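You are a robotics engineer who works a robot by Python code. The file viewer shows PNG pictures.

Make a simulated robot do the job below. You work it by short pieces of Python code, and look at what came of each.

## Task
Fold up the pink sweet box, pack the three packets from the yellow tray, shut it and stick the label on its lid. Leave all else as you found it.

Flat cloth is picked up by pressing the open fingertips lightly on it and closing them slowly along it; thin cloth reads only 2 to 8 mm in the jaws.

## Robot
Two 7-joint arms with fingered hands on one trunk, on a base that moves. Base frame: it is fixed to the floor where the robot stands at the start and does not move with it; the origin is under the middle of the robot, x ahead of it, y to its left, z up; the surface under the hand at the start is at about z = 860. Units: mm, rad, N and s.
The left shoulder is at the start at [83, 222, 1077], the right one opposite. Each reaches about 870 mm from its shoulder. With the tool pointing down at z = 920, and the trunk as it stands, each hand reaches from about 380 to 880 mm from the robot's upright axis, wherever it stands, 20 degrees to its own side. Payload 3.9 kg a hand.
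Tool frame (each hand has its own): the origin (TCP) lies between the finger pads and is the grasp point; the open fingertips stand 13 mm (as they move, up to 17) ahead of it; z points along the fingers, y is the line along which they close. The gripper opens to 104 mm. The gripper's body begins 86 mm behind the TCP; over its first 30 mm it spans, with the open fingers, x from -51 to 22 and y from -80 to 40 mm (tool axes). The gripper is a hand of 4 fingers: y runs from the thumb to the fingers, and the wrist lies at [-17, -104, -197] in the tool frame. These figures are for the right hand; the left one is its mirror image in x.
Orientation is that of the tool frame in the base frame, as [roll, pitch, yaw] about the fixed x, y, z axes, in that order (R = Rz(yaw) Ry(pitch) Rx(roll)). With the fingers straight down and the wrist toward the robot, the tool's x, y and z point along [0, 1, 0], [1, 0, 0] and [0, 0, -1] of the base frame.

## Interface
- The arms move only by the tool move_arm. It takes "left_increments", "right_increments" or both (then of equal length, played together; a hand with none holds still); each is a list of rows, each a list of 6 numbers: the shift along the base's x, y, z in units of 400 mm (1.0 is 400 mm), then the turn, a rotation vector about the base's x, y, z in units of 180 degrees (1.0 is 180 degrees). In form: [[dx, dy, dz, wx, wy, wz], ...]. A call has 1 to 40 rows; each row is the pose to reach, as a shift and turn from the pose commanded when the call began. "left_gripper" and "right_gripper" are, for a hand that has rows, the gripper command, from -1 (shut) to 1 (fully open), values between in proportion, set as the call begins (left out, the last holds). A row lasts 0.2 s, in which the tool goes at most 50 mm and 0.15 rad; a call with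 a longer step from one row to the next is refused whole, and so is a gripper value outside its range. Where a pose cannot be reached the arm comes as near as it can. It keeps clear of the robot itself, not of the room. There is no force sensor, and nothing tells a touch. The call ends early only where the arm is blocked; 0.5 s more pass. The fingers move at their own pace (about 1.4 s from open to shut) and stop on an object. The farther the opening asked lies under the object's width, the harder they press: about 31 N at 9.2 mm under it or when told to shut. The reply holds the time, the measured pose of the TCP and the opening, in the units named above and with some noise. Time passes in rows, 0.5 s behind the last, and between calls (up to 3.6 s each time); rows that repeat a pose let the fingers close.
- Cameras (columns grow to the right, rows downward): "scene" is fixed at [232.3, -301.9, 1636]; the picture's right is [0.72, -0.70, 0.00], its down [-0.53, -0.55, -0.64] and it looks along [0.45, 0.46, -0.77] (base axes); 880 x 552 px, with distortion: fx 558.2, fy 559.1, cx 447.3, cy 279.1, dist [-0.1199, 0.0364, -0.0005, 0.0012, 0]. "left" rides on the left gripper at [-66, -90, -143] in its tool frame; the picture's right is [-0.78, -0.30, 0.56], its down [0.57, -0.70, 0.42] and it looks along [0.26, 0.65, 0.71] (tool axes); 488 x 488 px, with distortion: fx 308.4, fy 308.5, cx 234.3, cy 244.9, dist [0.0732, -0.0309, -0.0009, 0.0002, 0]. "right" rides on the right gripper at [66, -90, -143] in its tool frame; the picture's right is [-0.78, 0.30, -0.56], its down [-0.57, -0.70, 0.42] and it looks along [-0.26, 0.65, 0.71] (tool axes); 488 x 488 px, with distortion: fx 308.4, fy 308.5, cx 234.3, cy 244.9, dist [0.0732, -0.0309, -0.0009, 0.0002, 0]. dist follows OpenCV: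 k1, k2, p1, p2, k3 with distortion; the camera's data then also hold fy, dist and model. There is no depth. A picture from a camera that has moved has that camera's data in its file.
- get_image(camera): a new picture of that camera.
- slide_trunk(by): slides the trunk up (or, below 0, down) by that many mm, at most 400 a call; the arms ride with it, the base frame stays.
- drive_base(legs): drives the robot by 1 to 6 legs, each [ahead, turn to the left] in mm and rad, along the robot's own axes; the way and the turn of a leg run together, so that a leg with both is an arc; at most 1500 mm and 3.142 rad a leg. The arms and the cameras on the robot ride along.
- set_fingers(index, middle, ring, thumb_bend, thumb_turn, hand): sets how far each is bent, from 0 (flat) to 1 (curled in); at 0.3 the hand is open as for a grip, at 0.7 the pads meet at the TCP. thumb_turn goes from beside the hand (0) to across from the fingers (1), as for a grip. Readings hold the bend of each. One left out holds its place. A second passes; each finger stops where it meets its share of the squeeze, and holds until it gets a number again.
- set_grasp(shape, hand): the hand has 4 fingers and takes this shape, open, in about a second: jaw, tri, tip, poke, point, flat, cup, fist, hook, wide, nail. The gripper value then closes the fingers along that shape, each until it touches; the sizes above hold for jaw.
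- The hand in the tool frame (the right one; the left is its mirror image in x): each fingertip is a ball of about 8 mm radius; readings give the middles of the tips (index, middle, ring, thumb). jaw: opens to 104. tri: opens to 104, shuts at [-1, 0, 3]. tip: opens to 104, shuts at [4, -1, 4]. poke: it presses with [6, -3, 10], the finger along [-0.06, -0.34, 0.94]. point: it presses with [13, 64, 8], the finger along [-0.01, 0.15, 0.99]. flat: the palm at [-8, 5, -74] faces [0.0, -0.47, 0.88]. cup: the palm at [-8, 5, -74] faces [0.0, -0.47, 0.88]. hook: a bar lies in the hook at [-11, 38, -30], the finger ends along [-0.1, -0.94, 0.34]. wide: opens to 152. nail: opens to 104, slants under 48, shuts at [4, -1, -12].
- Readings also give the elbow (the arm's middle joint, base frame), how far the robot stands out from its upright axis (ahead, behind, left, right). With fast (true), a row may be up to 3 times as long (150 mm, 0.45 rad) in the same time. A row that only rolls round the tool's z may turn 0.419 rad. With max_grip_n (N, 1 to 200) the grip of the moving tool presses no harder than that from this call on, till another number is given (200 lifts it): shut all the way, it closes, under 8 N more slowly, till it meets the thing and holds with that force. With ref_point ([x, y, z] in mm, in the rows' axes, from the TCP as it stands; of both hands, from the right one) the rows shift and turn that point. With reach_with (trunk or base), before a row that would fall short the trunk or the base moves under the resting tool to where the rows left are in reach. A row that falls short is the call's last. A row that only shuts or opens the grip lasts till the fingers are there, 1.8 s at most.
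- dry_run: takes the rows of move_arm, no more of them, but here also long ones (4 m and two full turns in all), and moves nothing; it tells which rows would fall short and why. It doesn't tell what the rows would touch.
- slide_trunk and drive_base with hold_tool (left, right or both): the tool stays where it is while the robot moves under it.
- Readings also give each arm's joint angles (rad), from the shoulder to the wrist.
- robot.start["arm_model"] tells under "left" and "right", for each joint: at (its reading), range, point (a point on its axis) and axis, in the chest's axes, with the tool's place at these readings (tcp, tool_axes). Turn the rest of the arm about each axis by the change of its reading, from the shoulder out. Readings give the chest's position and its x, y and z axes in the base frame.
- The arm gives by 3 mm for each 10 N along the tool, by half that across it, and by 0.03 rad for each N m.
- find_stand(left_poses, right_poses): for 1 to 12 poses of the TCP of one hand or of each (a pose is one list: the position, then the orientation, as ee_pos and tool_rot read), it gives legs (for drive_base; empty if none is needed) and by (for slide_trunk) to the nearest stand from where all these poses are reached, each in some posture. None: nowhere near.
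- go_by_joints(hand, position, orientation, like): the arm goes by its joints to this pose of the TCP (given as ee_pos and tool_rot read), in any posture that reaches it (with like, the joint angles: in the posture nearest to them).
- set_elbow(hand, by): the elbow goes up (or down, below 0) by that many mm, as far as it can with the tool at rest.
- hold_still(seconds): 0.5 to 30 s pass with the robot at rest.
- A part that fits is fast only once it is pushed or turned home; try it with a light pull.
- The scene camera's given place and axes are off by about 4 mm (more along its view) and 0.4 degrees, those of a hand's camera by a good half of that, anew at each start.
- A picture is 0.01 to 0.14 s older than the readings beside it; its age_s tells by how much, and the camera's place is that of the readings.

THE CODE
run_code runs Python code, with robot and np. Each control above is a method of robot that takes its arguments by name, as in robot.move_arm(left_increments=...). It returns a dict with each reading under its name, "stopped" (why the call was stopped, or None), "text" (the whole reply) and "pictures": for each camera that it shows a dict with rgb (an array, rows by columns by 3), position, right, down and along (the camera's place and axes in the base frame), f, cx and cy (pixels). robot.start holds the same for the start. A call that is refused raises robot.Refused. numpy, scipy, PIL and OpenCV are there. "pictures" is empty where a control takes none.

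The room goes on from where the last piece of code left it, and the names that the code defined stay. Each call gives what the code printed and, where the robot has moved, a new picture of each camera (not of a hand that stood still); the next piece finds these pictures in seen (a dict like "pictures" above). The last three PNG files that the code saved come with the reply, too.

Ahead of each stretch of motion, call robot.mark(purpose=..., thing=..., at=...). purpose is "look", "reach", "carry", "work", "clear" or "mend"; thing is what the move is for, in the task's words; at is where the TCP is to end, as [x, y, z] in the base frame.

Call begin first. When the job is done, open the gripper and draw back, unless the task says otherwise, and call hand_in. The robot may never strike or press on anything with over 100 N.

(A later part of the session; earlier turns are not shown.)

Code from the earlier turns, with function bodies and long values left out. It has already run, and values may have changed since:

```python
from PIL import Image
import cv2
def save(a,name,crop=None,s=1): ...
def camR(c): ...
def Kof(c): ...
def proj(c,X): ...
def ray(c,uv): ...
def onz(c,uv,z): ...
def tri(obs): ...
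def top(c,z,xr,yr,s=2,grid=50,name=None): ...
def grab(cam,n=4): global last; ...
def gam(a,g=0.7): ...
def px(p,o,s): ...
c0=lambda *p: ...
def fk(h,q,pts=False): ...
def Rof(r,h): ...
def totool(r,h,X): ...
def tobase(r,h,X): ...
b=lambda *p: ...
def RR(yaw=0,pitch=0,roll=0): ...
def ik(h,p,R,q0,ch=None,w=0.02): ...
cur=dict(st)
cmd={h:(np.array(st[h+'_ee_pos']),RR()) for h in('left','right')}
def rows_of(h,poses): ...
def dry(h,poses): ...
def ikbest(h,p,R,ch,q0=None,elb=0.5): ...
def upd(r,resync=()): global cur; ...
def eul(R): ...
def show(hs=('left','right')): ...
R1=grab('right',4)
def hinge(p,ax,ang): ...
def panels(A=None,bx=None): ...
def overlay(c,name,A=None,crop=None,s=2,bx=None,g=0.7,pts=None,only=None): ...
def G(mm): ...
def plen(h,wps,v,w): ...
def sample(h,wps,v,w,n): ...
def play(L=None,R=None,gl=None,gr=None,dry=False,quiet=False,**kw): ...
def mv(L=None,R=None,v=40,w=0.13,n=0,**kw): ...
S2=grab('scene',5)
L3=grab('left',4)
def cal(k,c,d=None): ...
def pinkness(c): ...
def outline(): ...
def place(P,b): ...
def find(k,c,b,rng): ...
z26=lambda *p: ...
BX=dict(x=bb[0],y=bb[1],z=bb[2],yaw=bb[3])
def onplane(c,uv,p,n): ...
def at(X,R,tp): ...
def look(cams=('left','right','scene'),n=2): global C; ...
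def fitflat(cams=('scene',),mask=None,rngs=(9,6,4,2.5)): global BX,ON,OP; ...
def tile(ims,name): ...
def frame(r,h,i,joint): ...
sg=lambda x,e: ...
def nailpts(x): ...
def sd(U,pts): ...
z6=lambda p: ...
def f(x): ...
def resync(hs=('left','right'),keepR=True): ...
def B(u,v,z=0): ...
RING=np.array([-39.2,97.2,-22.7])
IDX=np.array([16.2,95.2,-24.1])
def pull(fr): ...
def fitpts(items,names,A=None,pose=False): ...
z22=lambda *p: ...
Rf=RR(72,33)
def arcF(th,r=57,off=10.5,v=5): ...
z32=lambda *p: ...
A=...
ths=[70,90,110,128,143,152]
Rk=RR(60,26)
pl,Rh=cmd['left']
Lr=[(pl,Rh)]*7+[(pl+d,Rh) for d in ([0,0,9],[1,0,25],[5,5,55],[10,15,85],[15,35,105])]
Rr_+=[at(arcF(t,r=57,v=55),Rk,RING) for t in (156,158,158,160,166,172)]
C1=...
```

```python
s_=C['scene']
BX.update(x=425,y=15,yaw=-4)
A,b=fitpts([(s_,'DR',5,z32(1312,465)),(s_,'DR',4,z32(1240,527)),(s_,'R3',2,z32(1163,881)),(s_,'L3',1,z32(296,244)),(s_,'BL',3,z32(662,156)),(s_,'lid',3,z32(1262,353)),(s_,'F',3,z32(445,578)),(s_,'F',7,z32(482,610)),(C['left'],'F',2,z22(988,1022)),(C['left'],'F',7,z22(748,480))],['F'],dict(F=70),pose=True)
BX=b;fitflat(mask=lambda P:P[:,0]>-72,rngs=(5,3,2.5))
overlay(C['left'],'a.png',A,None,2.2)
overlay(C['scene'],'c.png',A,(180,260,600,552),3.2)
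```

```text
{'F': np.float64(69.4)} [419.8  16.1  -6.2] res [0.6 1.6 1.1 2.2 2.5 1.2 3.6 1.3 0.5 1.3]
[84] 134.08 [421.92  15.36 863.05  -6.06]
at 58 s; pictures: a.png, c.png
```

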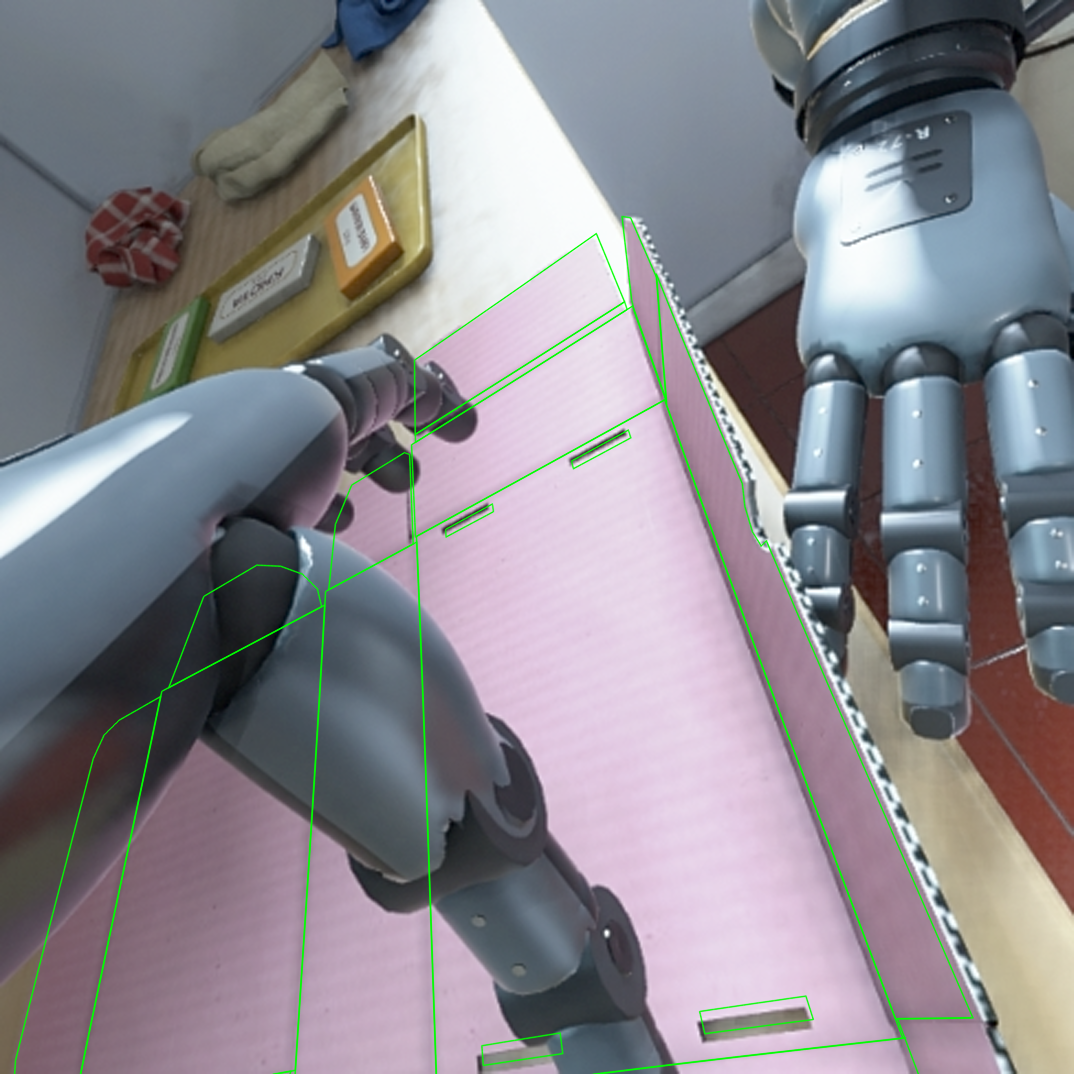

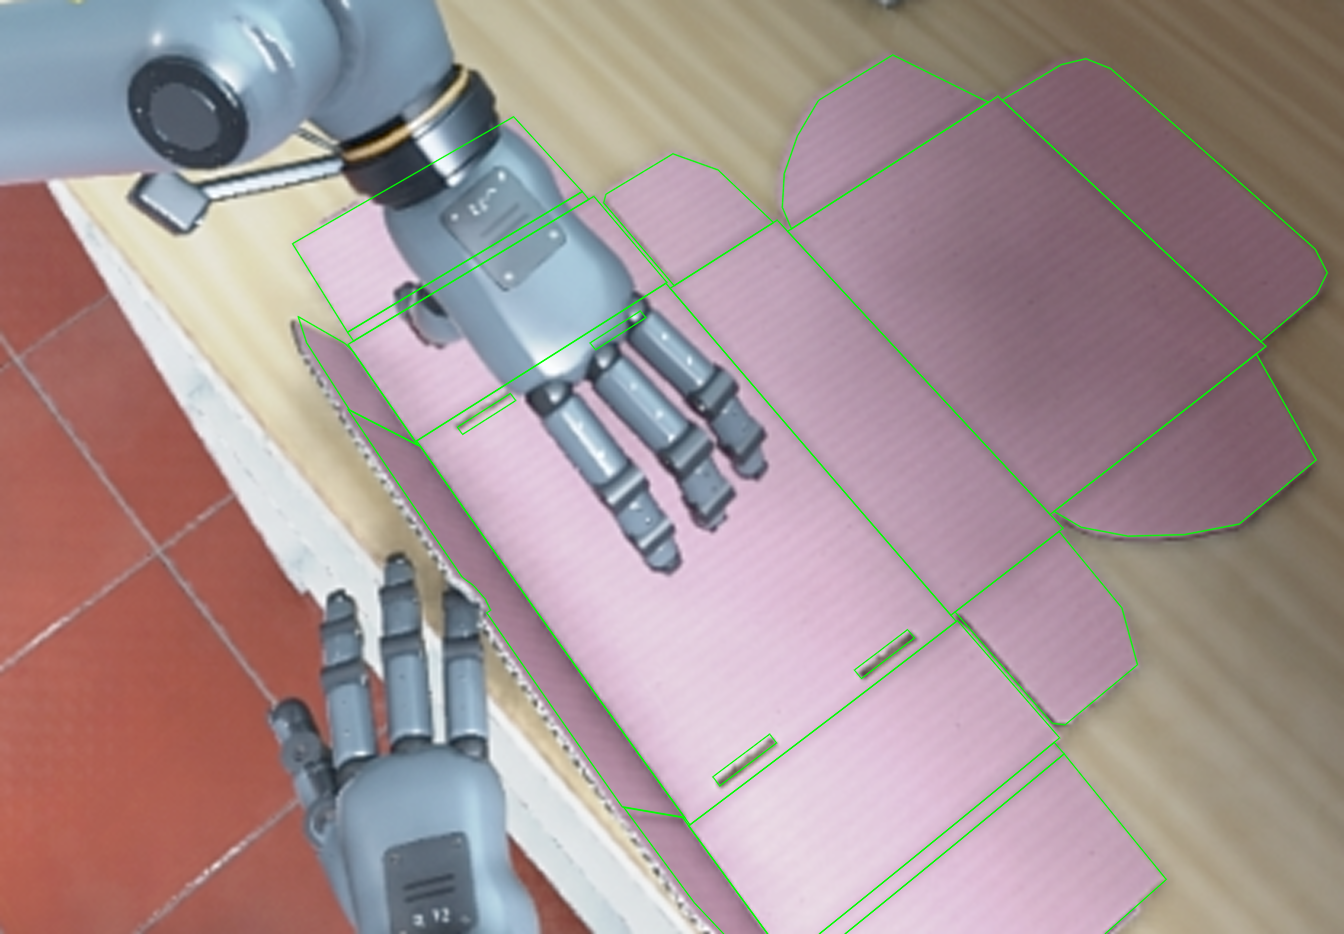

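```python
from scipy.optimize import brentq
MCP=[np.array([11,27,-79.]),np.array([-11,29,-81.]),np.array([-33,28,-79.]),np.array([4,-26,-97.])]
LEN=[(45,26.5,16.3),(51,29,18.5),(45.5,26.5,16.5),(50,32,23)]
RAD=[(12,10.5,9.5,8.3),(12,10.5,9.5,8.3),(11,9.5,8.8,7.8),(19,14,10.5,8.4)]
def chain(i,tip):
    L=np.array(LEN[i]);d=tip-MCP[i];n=np.linalg.norm(d);e=d/n
    out=np.array([0,1.,-.3]) if i<3 else (np.array([0,-1.,0]) if tip[0]<20 else np.array([1,-.4,0]))
    if i<3: out=np.cross(e,[1,0,0])
    o=out-e*(out@e);o/=np.linalg.norm(o)
    def pts(a):
        an=np.array([0,a,2*a]);return np.r_[[[0,0]],np.cumsum(np.c_[L*np.cos(an),-L*np.sin(an)],0)]
    a=0 if n>=L.sum() else brentq(lambda a:np.linalg.norm(pts(a)[-1])-n,0,1.9)
    Q=pts(a);t=np.arctan2(Q[-1,1],Q[-1,0]);Q=Q@np.array([[np.cos(t),-np.sin(t)],[np.sin(t),np.cos(t)]])*n/np.linalg.norm(Q[-1])
    return MCP[i]+Q[:,:1]*e+Q[:,1:]*o
def balls(tips,h='right'):
    "tips in the right hand's tool frame"
    S=[];N=[]
    for i,nm in enumerate(('index','middle','ring','thumb')):
        J=chain(i,np.array(tips[i],float))
        for k in range(3):
            for t in np.linspace(0,1,5 if k==0 else 3,endpoint=False): S.append([*(J[k]+(J[k+1]-J[k])*t),RAD[i][k]+(RAD[i][k+1]-RAD[i][k])*t]);N.append(nm+str(k))
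        S.append([*J[3],RAD[i][3]]);N.append(nm+'T')
    for t in np.linspace(0,1,6):
        for x in(-35,-20,-5,9): S.append([x*(1-.25*t)-4*t,18-70*t,-87-40*t,16+3*t]);N.append('palm')
    for p,r_,nm in(([-17,-66,-146],36,'flange'),([-17,-85,-172],40,'wrist'),([-17,-104,-197],46,'wrist'),([71,-98,-153],21,'cam'),([45,-92,-165],9,'cam')): S.append([*p,r_]);N.append(nm)
    S=np.array(S)
    if h=='left': S[:,0]*=-1
    return S,np.array(N)
def tipsR(h,r=None):
    T=np.array((r or cur)[h+'_fingertips'],float)
    if h=='left': T[:,0]*=-1
    return T
def world(Bl,pose): S,N=Bl;return np.c_[S[:,:3]@pose[1].T+pose[0],S[:,3]],N
def pdist(P,poly):
    n=np.cross(poly[1]-poly[0],poly[-1]-poly[0]) if len(poly)<6 else np.linalg.svd(poly-poly.mean(0))[2][2];n=n/np.linalg.norm(n)
    e1=(poly[1]-poly[0]);e1/=np.linalg.norm(e1);e2=np.cross(n,e1);q=(P-poly[0])@np.array([e1,e2,n]).T;pl=((poly-poly[0])@np.array([e1,e2]).T).astype(np.float32)
    o=np.array([max(0,-cv2.pointPolygonTest(pl,(float(a),float(b)),True)) for a,b in q[:,:2]]);return np.hypot(o,q[:,2])
def clear(Wb,A,bx=None,lim=6,skip=()):
    S,N=Wb;out={}
    for n,p in panels(A,bx).items():
        if n.startswith('slot') or n in skip: continue
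        d=pdist(S[:,:3],p)-S[:,3]-1;i=np.argmin(d)
        if d[i]<lim: out[n]=(str(N[i]),round(float(d[i]),1))
    d=np.hypot(np.maximum(0,310-S[:,0]),np.maximum(0,np.maximum(S[:,2]-860,825-S[:,2])))-S[:,3];i=np.argmin(d)
    if d[i]<lim: out['table']=(str(N[i]),round(float(d[i]),1))
    return out
def hh(W1,W2):
    d=np.linalg.norm(W1[0][:,None,:3]-W2[0][None,:,:3],axis=2)-W1[0][:,3:4]-W2[0][:,3];i,j=np.unravel_index(np.argmin(d),d.shape);return str(W1[1][i]),str(W2[1][j]),round(float(d[i,j]),1)
def drawballs(im,c,Wb,o,s):
    for p in Wb[0]:
        u=proj(c,p[:3])[0]
        if u[0]<-5000: continue
        rr=p[3]*c['f']/((p[:3]-c['position'])@c['along']);cv2.circle(im,tuple(np.round((u-o+.5)*s).astype(int).tolist()),int(rr*s),(255,255,0),1,cv2.LINE_AA)
pose=lambda h:(np.array(cur[h+'_ee_pos']),Rof(cur,h))
im=overlay(C['scene'],None,None,(180,200,480,552),3.5)
for h in('left','right'): drawballs(im,C['scene'],world(balls(tipsR(h),h),pose(h)),(180,200),3.5)
Image.fromarray(im).save('a.png')
im=overlay(C['left'],None,None,(244,0,488,400),3);drawballs(im,C['left'],world(balls(tipsR('right')),pose('right')),(244,0),3);Image.fromarray(im).save('b.png')
FLAT=tipsR('right');WIDE=tipsR('left');JAW=np.array([[12,59,3],[-11,60,4],[-35,60,0],[0,-60,1.]])
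```

```text
at 58 s; pictures: a.png, b.png
```

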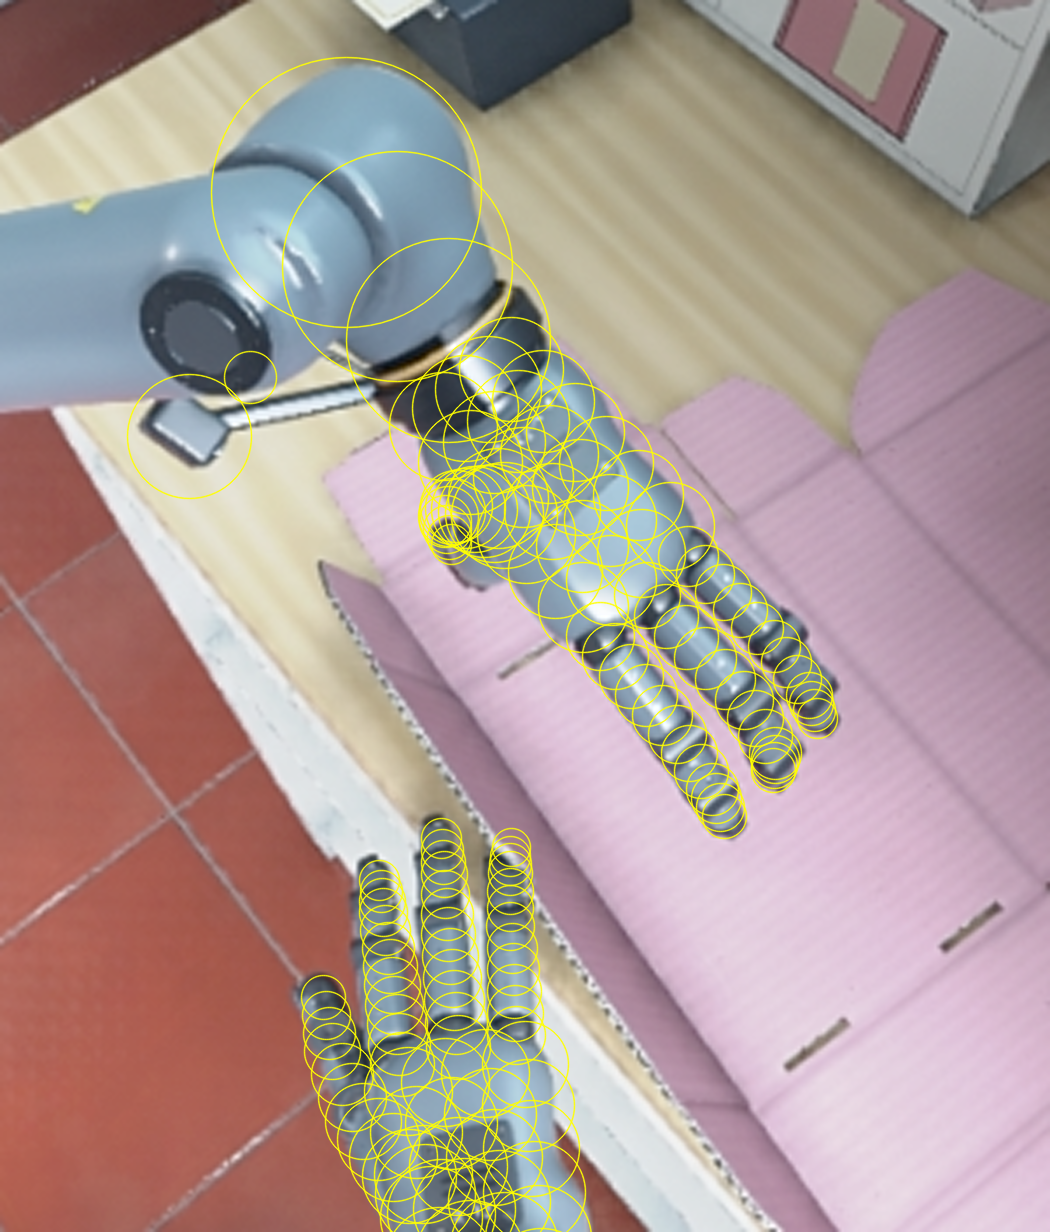

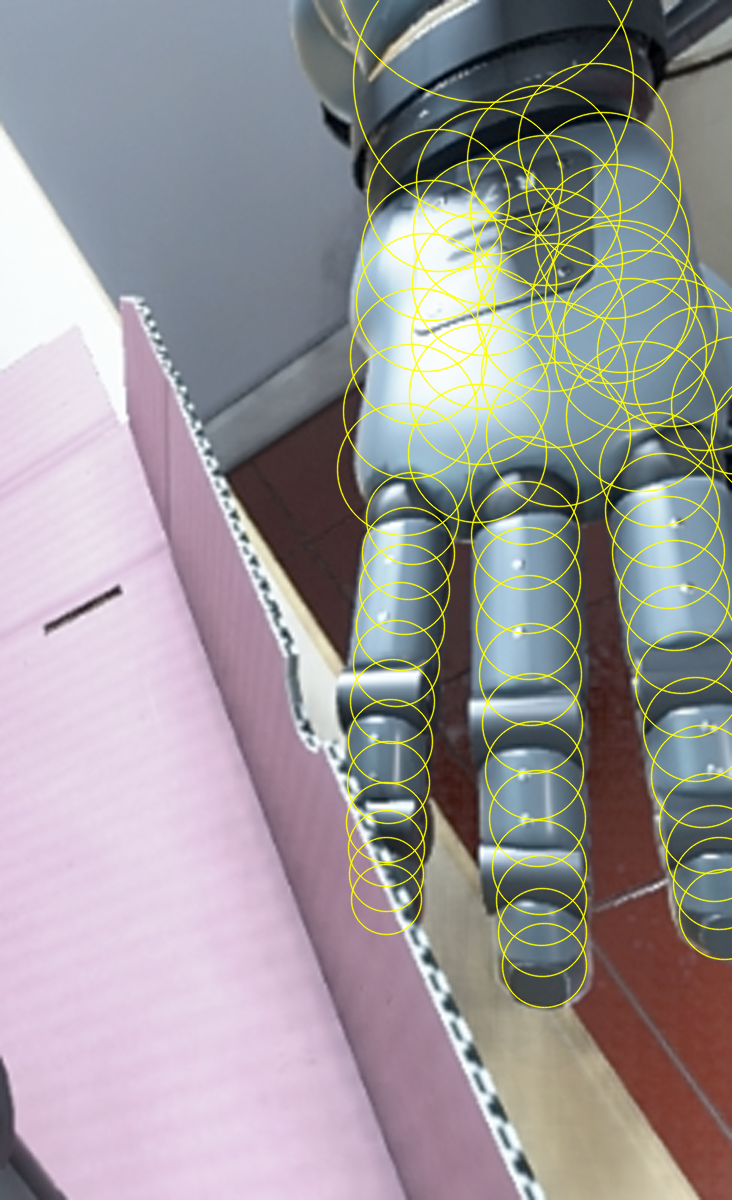

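```python
BX['x']-=1
WL_=np.array(cur['left_fingertips']);MIDPT=(WL_[0]+WL_[3])/2
def Bb(b,u,v,z=0):
    t=np.radians(b['yaw']);return np.array([b['x']+u*np.cos(t)-v*np.sin(t),b['y']+u*np.sin(t)+v*np.cos(t),b['z']+z])
tgt=dict(x=347,y=8,z=863,yaw=0)
def lp(b,u,z,v=5): return at(Bb(b,u,v,z),RR(-90+b['yaw']+4.8,0),MIDPT)
def mix(a,b,t): return {k:a[k]+(b[k]-a[k])*t for k in a}
Lr=sample('left',[lp(BX,-50,60),lp(BX,-58,14)],30,.1,5)+[lp(BX,-66,13)]+[lp(mix(BX,tgt,t),-69.8,13) for t in (.08,.25,.48,.7,.88,1,1)]
Rh=RR(-90,0.5);pl=Bb(tgt,34,15)
Lr+=[lp(tgt,-60,15),lp(tgt,-30,17,9),((pl[0]-20,pl[1],864),RR(-89,.5)),((pl[0],pl[1],861),Rh),((pl[0],pl[1],853),Rh),((pl[0],pl[1],847),Rh)]
Rk=RR(60,26)
Rr_=sample('right',[at((290,50,890),Rk,RING),at((222,50,898),RR(62,28),RING)],25,.1,7)
Wb=balls(WIDE,'left')
for i in (3,4,5): print(clear(world(Wb,Lr[i]),dict(F=68)))
print(clear(world(Wb,Lr[12]),dict(F=68),tgt),hh(world(Wb,Lr[12]),world(balls(FLAT),Rr_[-1])),clear(world(balls(FLAT),Rr_[-1]),dict(F=68),tgt,20))
if play(Lr,Rr_,dry=True):
    robot.mark(purpose='mend',thing='pink sweet box blank, drawn back over the table edge',at=list(Lr[-1][0]))
    play(Lr,Rr_)
    look();BX=dict(tgt);fitflat(mask=lambda P:P[:,0]>-72,rngs=(12,9,6,4,2.5))
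    overlay(C['left'],'a.png',dict(F=68),None,2.2)
    overlay(C['scene'],'c.png',dict(F=68),(180,260,600,552),3.2)
```

```text
{}
{'base': ('middleT', 2.7)}
{'base': ('middleT', 1.7), 'F': ('thumbT', 2.4), 'table': ('middleT', 5.8)}
{'base': ('middleT', 1.7), 'F': ('thumbT', -1.1)} ('thumb0', 'ringT', 45.8) {}
every row is in reach
t 62.5 stopped None chest [-179.7, -0.3, 1223.1]
left [380.3, 23.0, 854.8] err [-0.7  0.   7.8] [-0.003 -0.005  0.003] gap 152.0 wide q [0.74, 0.58, -0.8, 1.57, 1.37, -1.18, -0.78]
    tips [[-15.0, 83.2, -15.3], [10.8, 84.7, -14.3], [36.5, 82.8, -15.9], [-0.6, -84.1, -15.3]] bend [0.14, 0.15, 0.13, 0.0, 0.96]
    base [[365.5, -60.1, 871.0], [391.3, -61.5, 870.1], [417.0, -59.5, 871.8], [379.4, 107.3, 869.1]]
right [151.1, 2.0, 832.3] err [-1. -0. -0.] [-0.002 -0.009  0.001] gap 95.6 flat q [0.47, 1.16, -1.45, 2.09, -1.38, -0.21, 2.13]
    tips [[16.2, 94.9, -23.5], [-10.6, 106.0, -18.8], [-39.5, 96.7, -23.0], [42.1, 55.7, -46.9]] bend [0.0, 0.0, 0.0, 0.33, 0.0]
    base [[170.3, 74.0, 897.7], [199.6, 72.0, 899.0], [220.3, 49.5, 898.6], [126.0, 45.8, 899.6]]
[65] 180.39 [347   8 863   0]
at 63 s; pictures: scene, right, left, a.png, c.png
```

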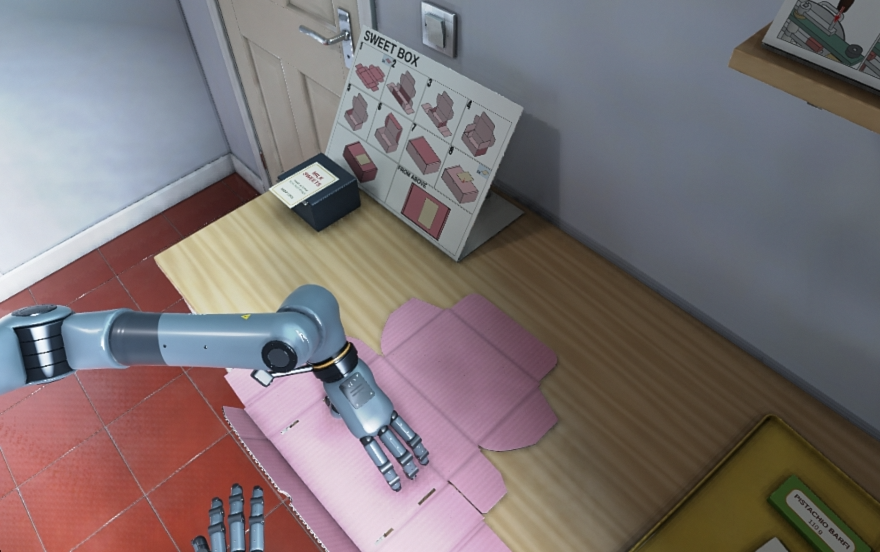

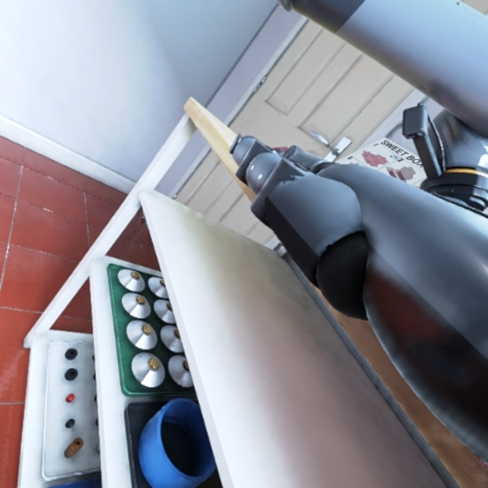

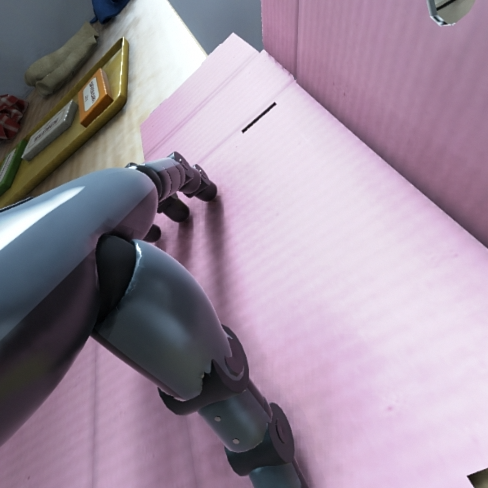

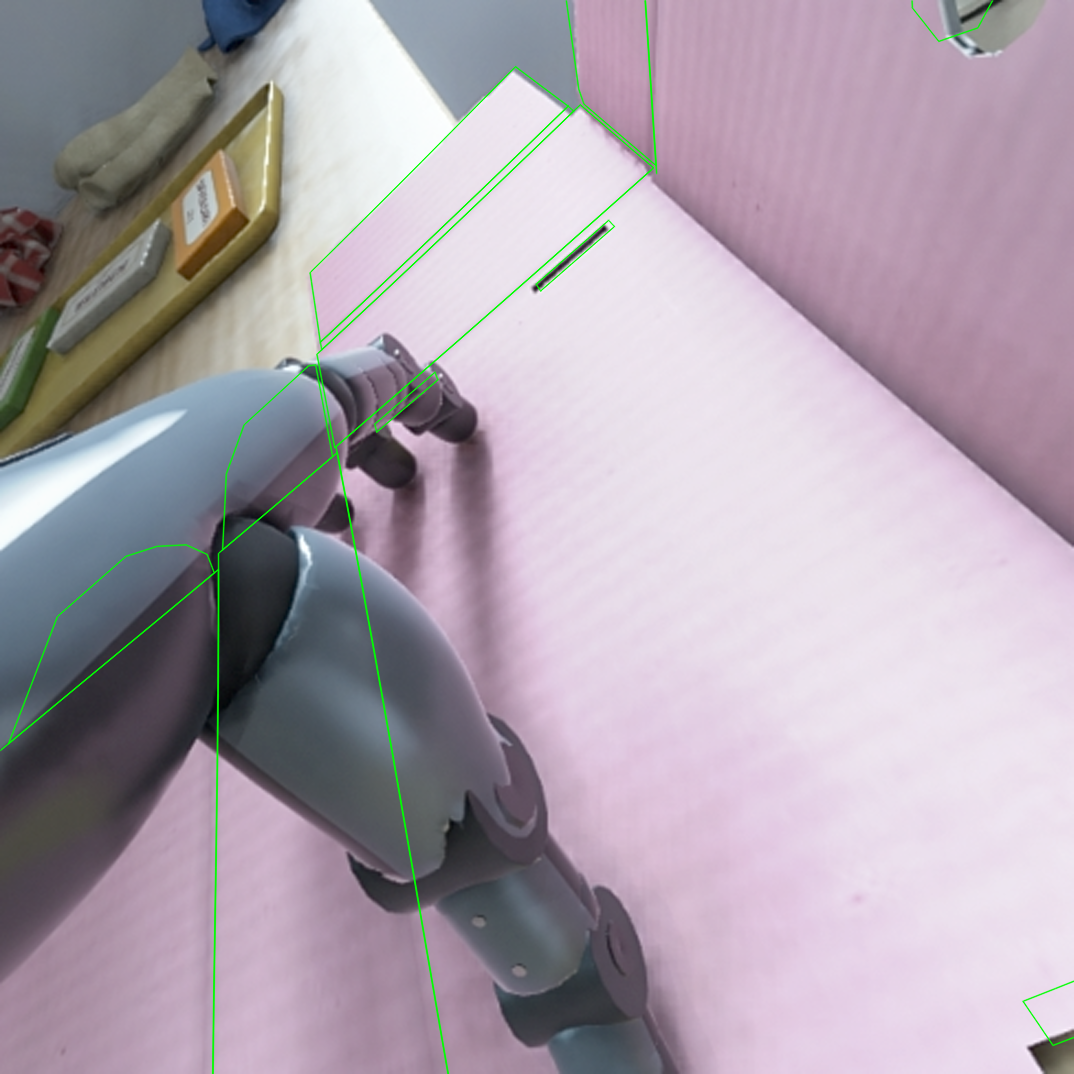

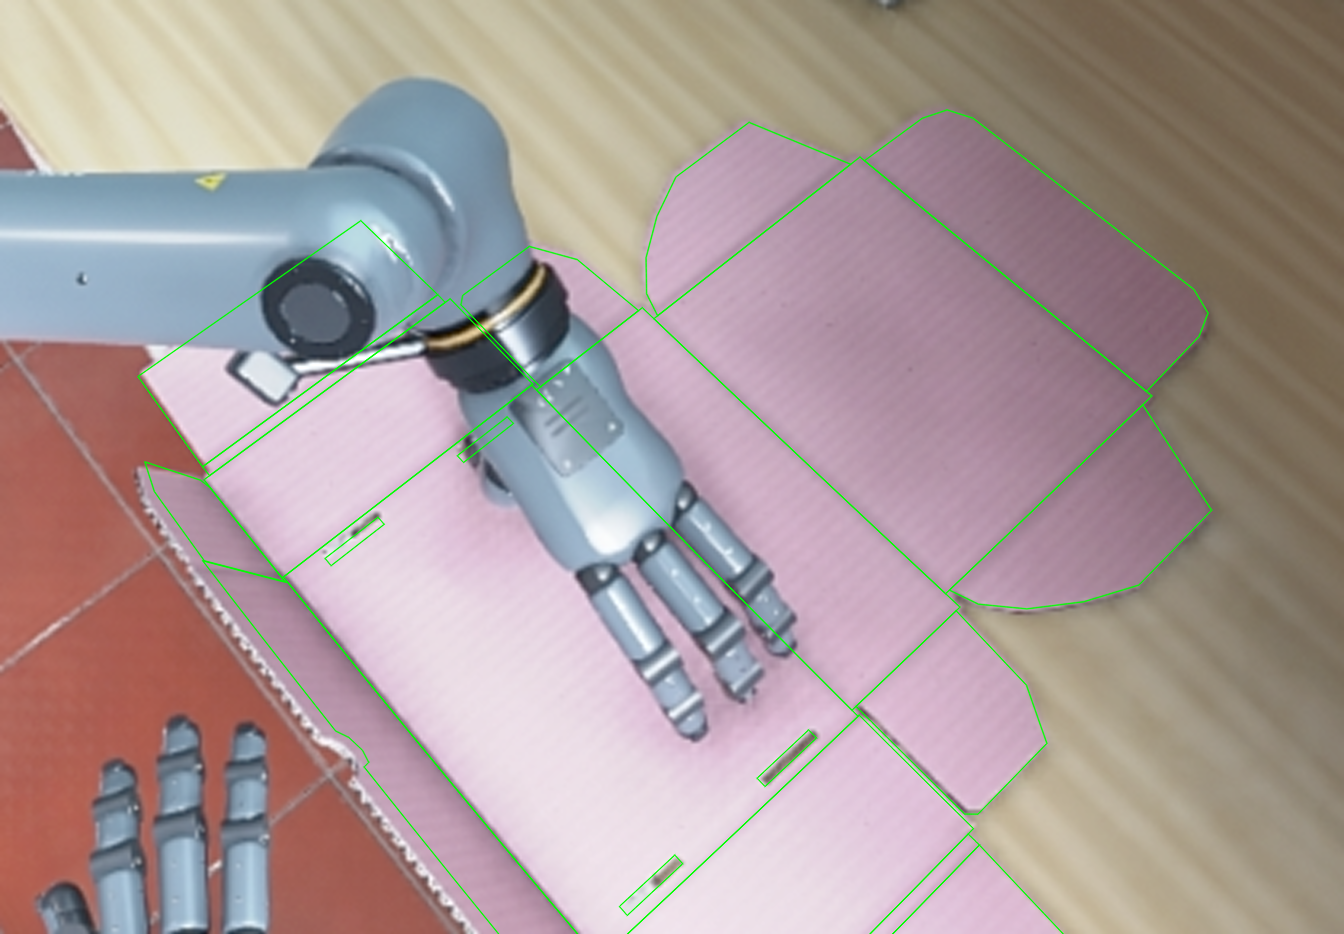

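```python
BX={k:float(v) for k,v in tgt.items()};fitflat(mask=lambda P:P[:,0]>-72,rngs=(4,2.5))
Rk=RR(58,25)
Rr_=[at(arcF(t,r=57,v=v),Rk,RING) for t,v in zip((62,82,102,120,137,152,165,176),(45,47,50,52,54,55,55,55))]
Rr_+=[at(B(-15,55,z),Rk,RING) for z in (10,7)]
Fb=balls(FLAT)
for p,t in zip(Rr_,(62,82,102,120,137,152,165,176,180,180)): print(t,clear(world(Fb,p),dict(F=t)),hh(world(Wb,cmd['left']),world(Fb,p)),clear(world(Wb,pose('left')),dict(F=t),skip=('base','L1','B')))
robot.mark(purpose='work',thing='front wall of the pink sweet box, creased flat',at=list(Rr_[-1][0]))
if play(None,Rr_,dry=True):
    play(None,Rr_)
    look()
    overlay(C['left'],'a.png',dict(F=175),None,2.2)
    overlay(C['scene'],'c.png',dict(F=175),(180,260,600,552),3.2)
```

```text
[65] 180.36 [ 3.4788e+02  8.7800e+00  8.6300e+02 -1.4000e-01]
62 {'F': ('ringT', 2.7)} ('cam', 'ringT', 106.5) {'table': ('thumbT', -0.2)}
82 {'F': ('ringT', 2.9)} ('cam', 'middleT', 88.7) {'table': ('thumbT', -0.2)}
102 {'F': ('ringT', 3.0)} ('cam', 'middleT', 74.1) {'table': ('thumbT', -0.2)}
120 {'F': ('ringT', 3.0)} ('thumb0', 'ringT', 61.2) {'table': ('thumbT', -0.2)}
137 {'F': ('ringT', 2.8)} ('thumb0', 'ringT', 48.2) {'table': ('thumbT', -0.2)}
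152 {'F': ('ringT', 2.6)} ('thumb0', 'ringT', 41.2) {'table': ('thumbT', -0.2)}
165 {'F': ('ringT', 2.3)} ('thumb0', 'ringT', 39.8) {'table': ('thumbT', -0.2)}
176 {'base': ('indexT', 3.9), 'F': ('middleT', 1.7)} ('thumb1', 'ringT', 41.9) {'table': ('thumbT', -0.2)}
180 {'base': ('indexT', 0.5), 'F': ('indexT', 0.5), 'table': ('middleT', 4.9)} ('thumb1', 'ringT', 41.4) {'table': ('thumbT', -0.2)}
180 {'base': ('indexT', -2.5), 'F': ('indexT', -2.5), 'table': ('middleT', 1.9)} ('thumb1', 'ringT', 42.8) {'table': ('thumbT', -0.2)}
every row is in reach
t 65.0 stopped None chest [-181.2, -0.4, 1221.3]
right [256.8, 20.0, 820.9] err [-1.4  2.  12.6] [ 0.022 -0.066  0.019] gap 95.6 flat q [0.48, 0.94, -1.3, 1.83, -1.02, -0.1, 1.79]
    tips [[16.2, 94.9, -23.5], [-11.7, 107.5, -20.2], [-40.0, 104.7, -36.0], [42.1, 55.7, -46.9]] bend [0.0, 0.0, 0.0, 0.33, 0.0]
    base [[277.8, 92.2, 885.5], [308.1, 88.8, 889.7], [326.8, 66.0, 903.6], [232.1, 66.4, 886.5]]
at 65 s; pictures: scene, right, a.png, c.png
```

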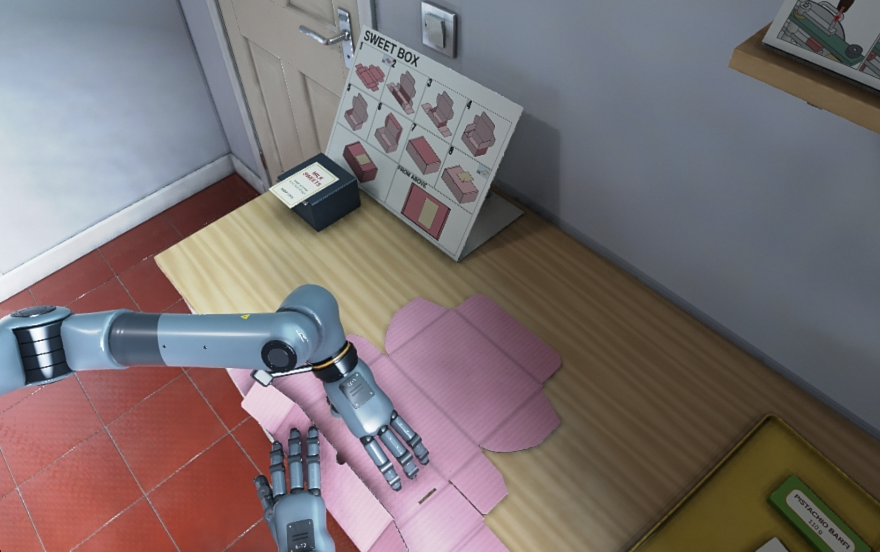

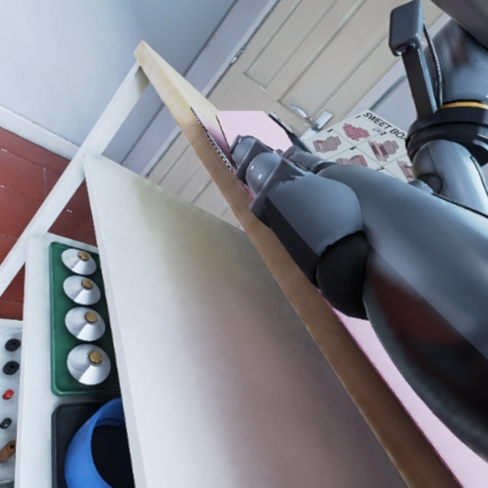

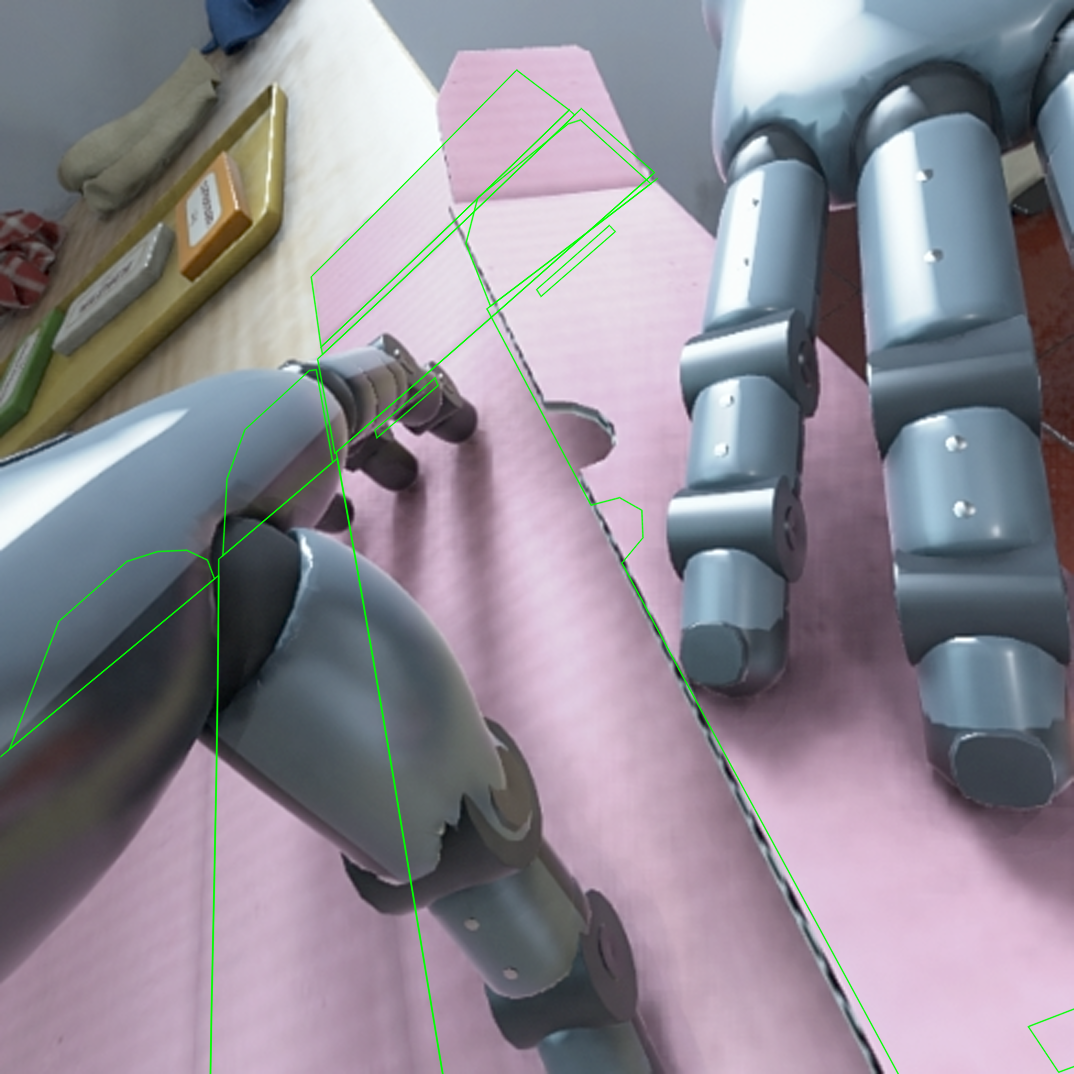

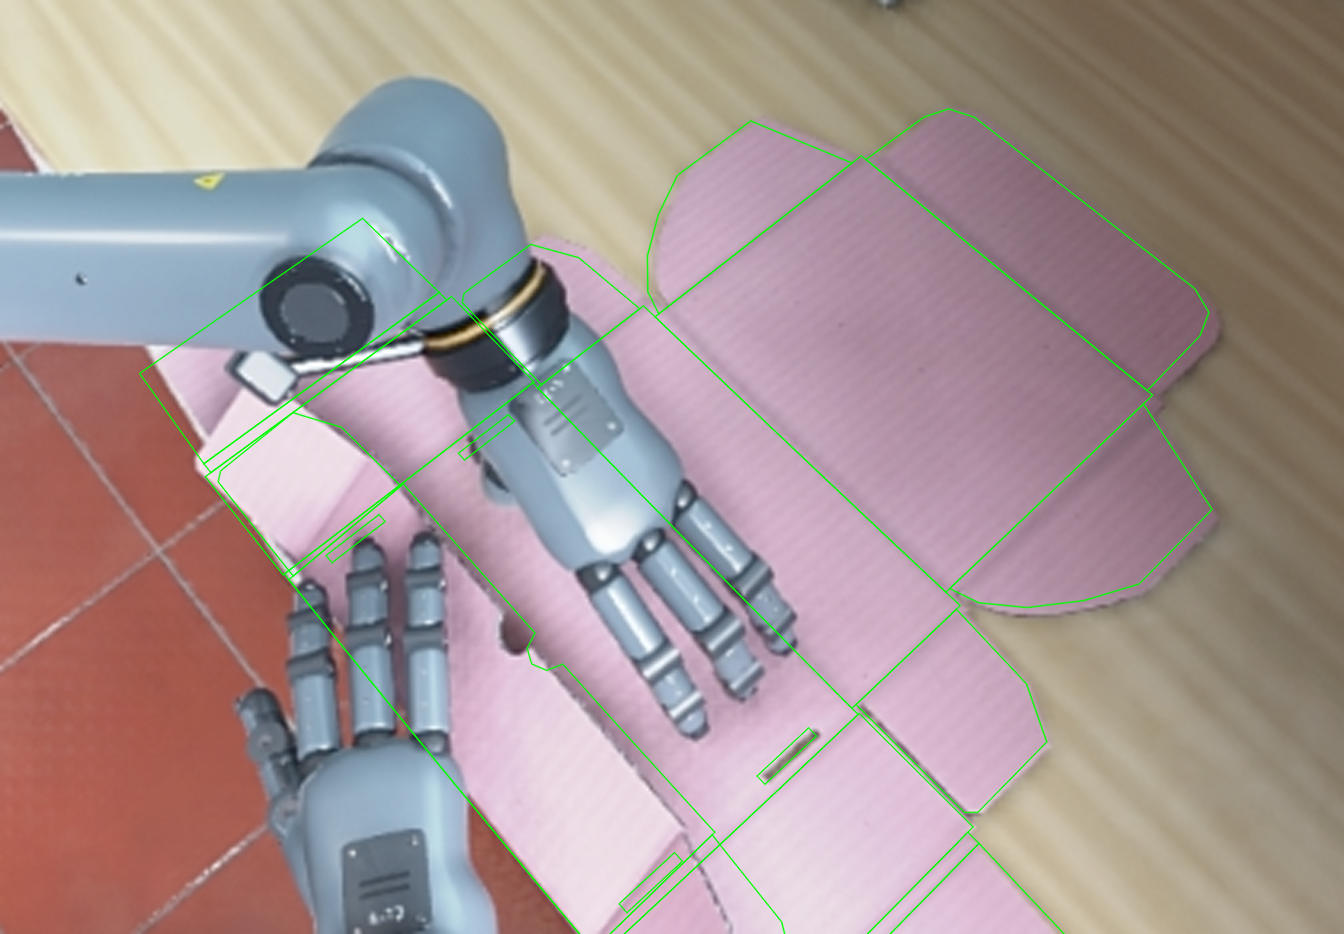

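```python
A1=fitpts([(C['left'],'F',3,z22(577,470)),(C['left'],'F',7,z22(545,405)),(C['left'],'F',8,z22(452,207))],['F'],dict(F=150))
robot.mark(purpose='clear',thing='front wall of the pink sweet box',at=[160,-20,835])
play(None,[at(arcF(t,r=57,v=v),Rk,RING) for t,v in zip((165,148,130,112,94,76,60,48),(55,55,54,52,48,40,30,15))])
look()
overlay(C['left'],'a.png',dict(F=68),None,2.2)
overlay(C['scene'],'c.png',dict(F=68),(180,260,600,552),3.2)
```

```text
{'F': np.float64(146.5)} [] res [7.7 6.6 3.4]
t 67.1 stopped None chest [-178.2, -0.4, 1220.8]
right [152.5, -21.5, 835.9] err [-0.9  0.2  0.2] [ 0.001 -0.005  0.001] gap 95.6 flat q [0.48, 1.23, -1.51, 2.16, -1.14, -0.29, 1.93]
    tips [[16.2, 94.9, -23.5], [-10.7, 106.3, -19.6], [-39.3, 96.4, -23.6], [42.1, 55.7, -46.9]] bend [0.0, 0.0, 0.0, 0.33, 0.0]
    base [[178.7, 51.6, 897.5], [207.9, 47.5, 898.9], [226.5, 23.3, 898.4], [132.7, 26.8, 901.9]]
at 67 s; pictures: scene, right, a.png, c.png
```

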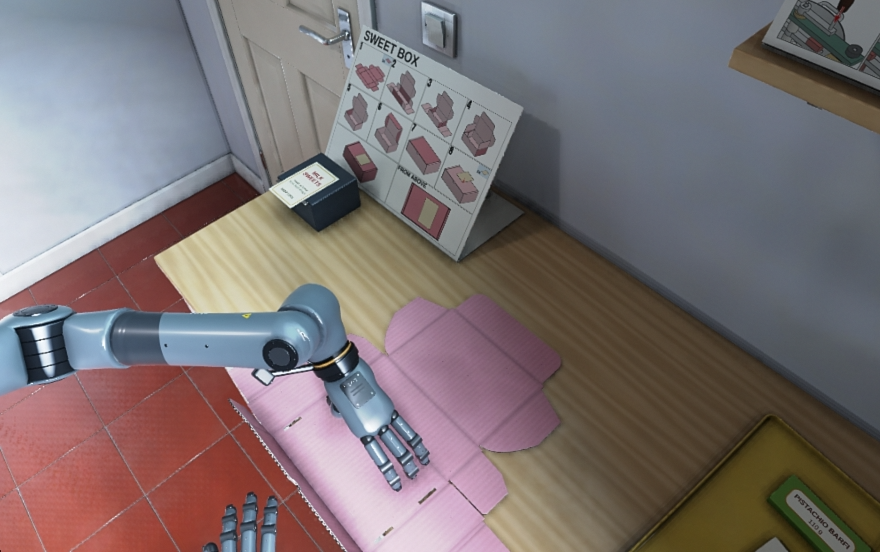

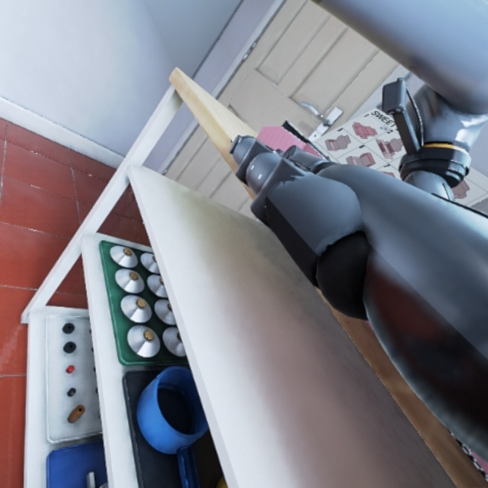

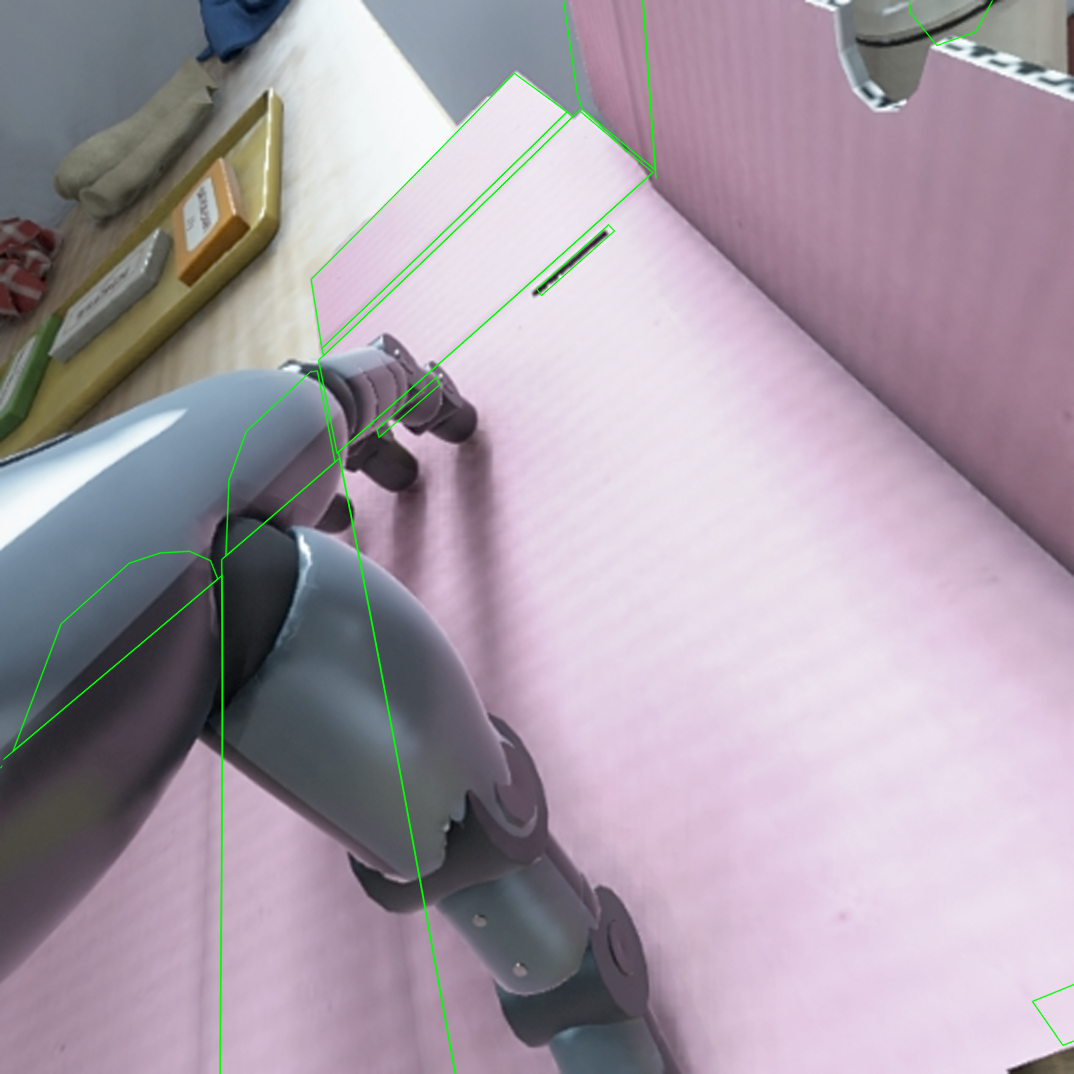

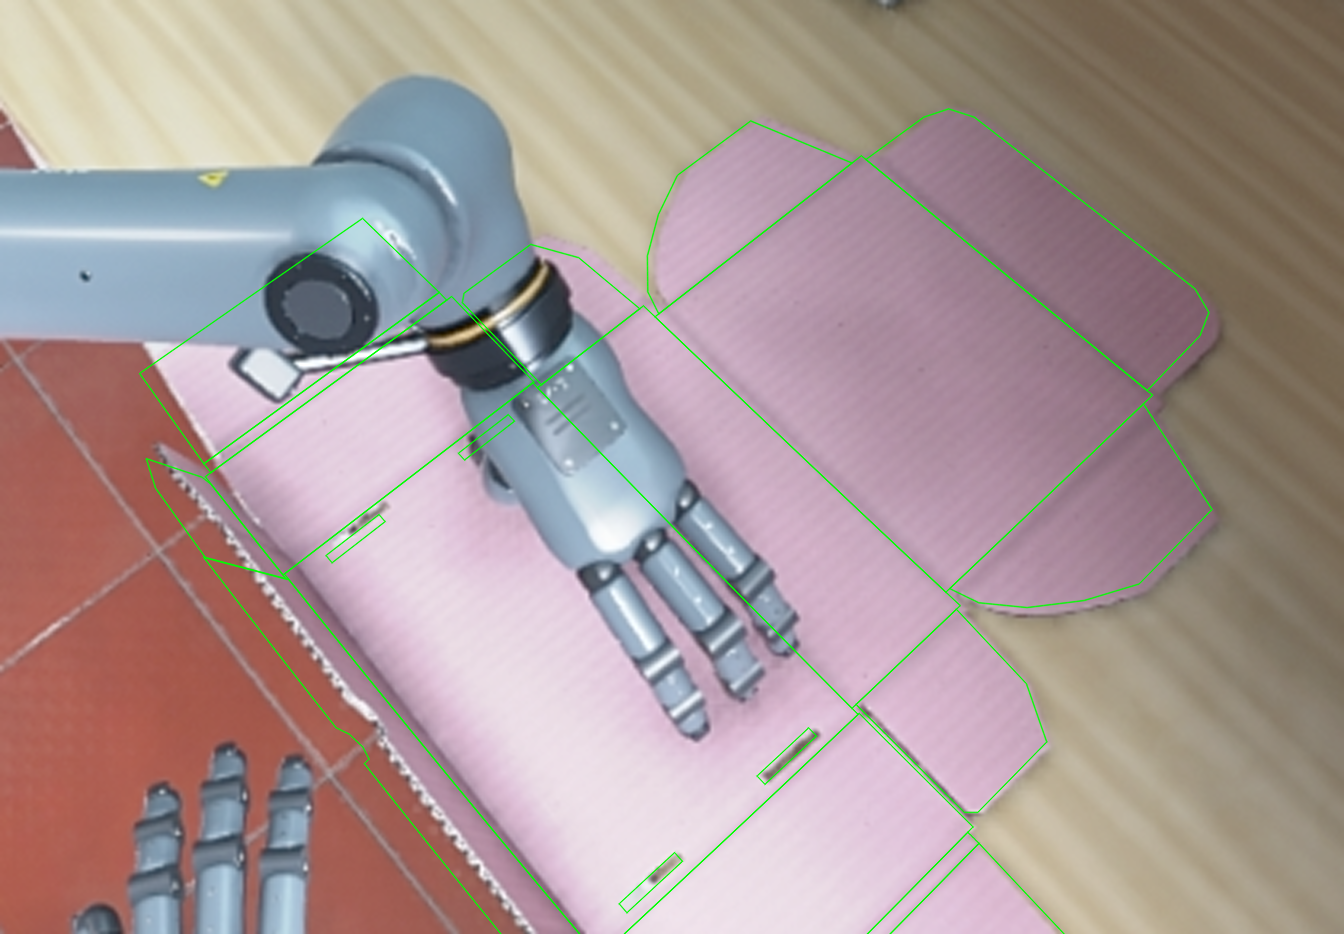

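```python
fitflat(mask=lambda P:P[:,0]>-72,rngs=(5,3,2.5))
A=fitpts([(C['left'],'F',3,z22(932,48)),(C['left'],'F',7,z22(836,10)),(C['scene'],'F',7,z32(380,735)),(C['scene'],'F',3,z32(352,698))],['F'],dict(F=75))
overlay(cal('left',L3),'a.png',None,(20,0,230,200),6,g=.6)
overlay(cal('right',R1),'b.png',None,(170,340,360,488),6,g=.5)
overlay(cal('scene',S2),'c.png',None,(620,400,880,552),5,g=.5)
```

```text
[66] 174.03 [351.52   9.65 863.    -1.48]
{'F': np.float64(76.1)} [] res [6.4 2.4 1.1 1.2]
at 67 s; pictures: a.png, b.png, c.png
```

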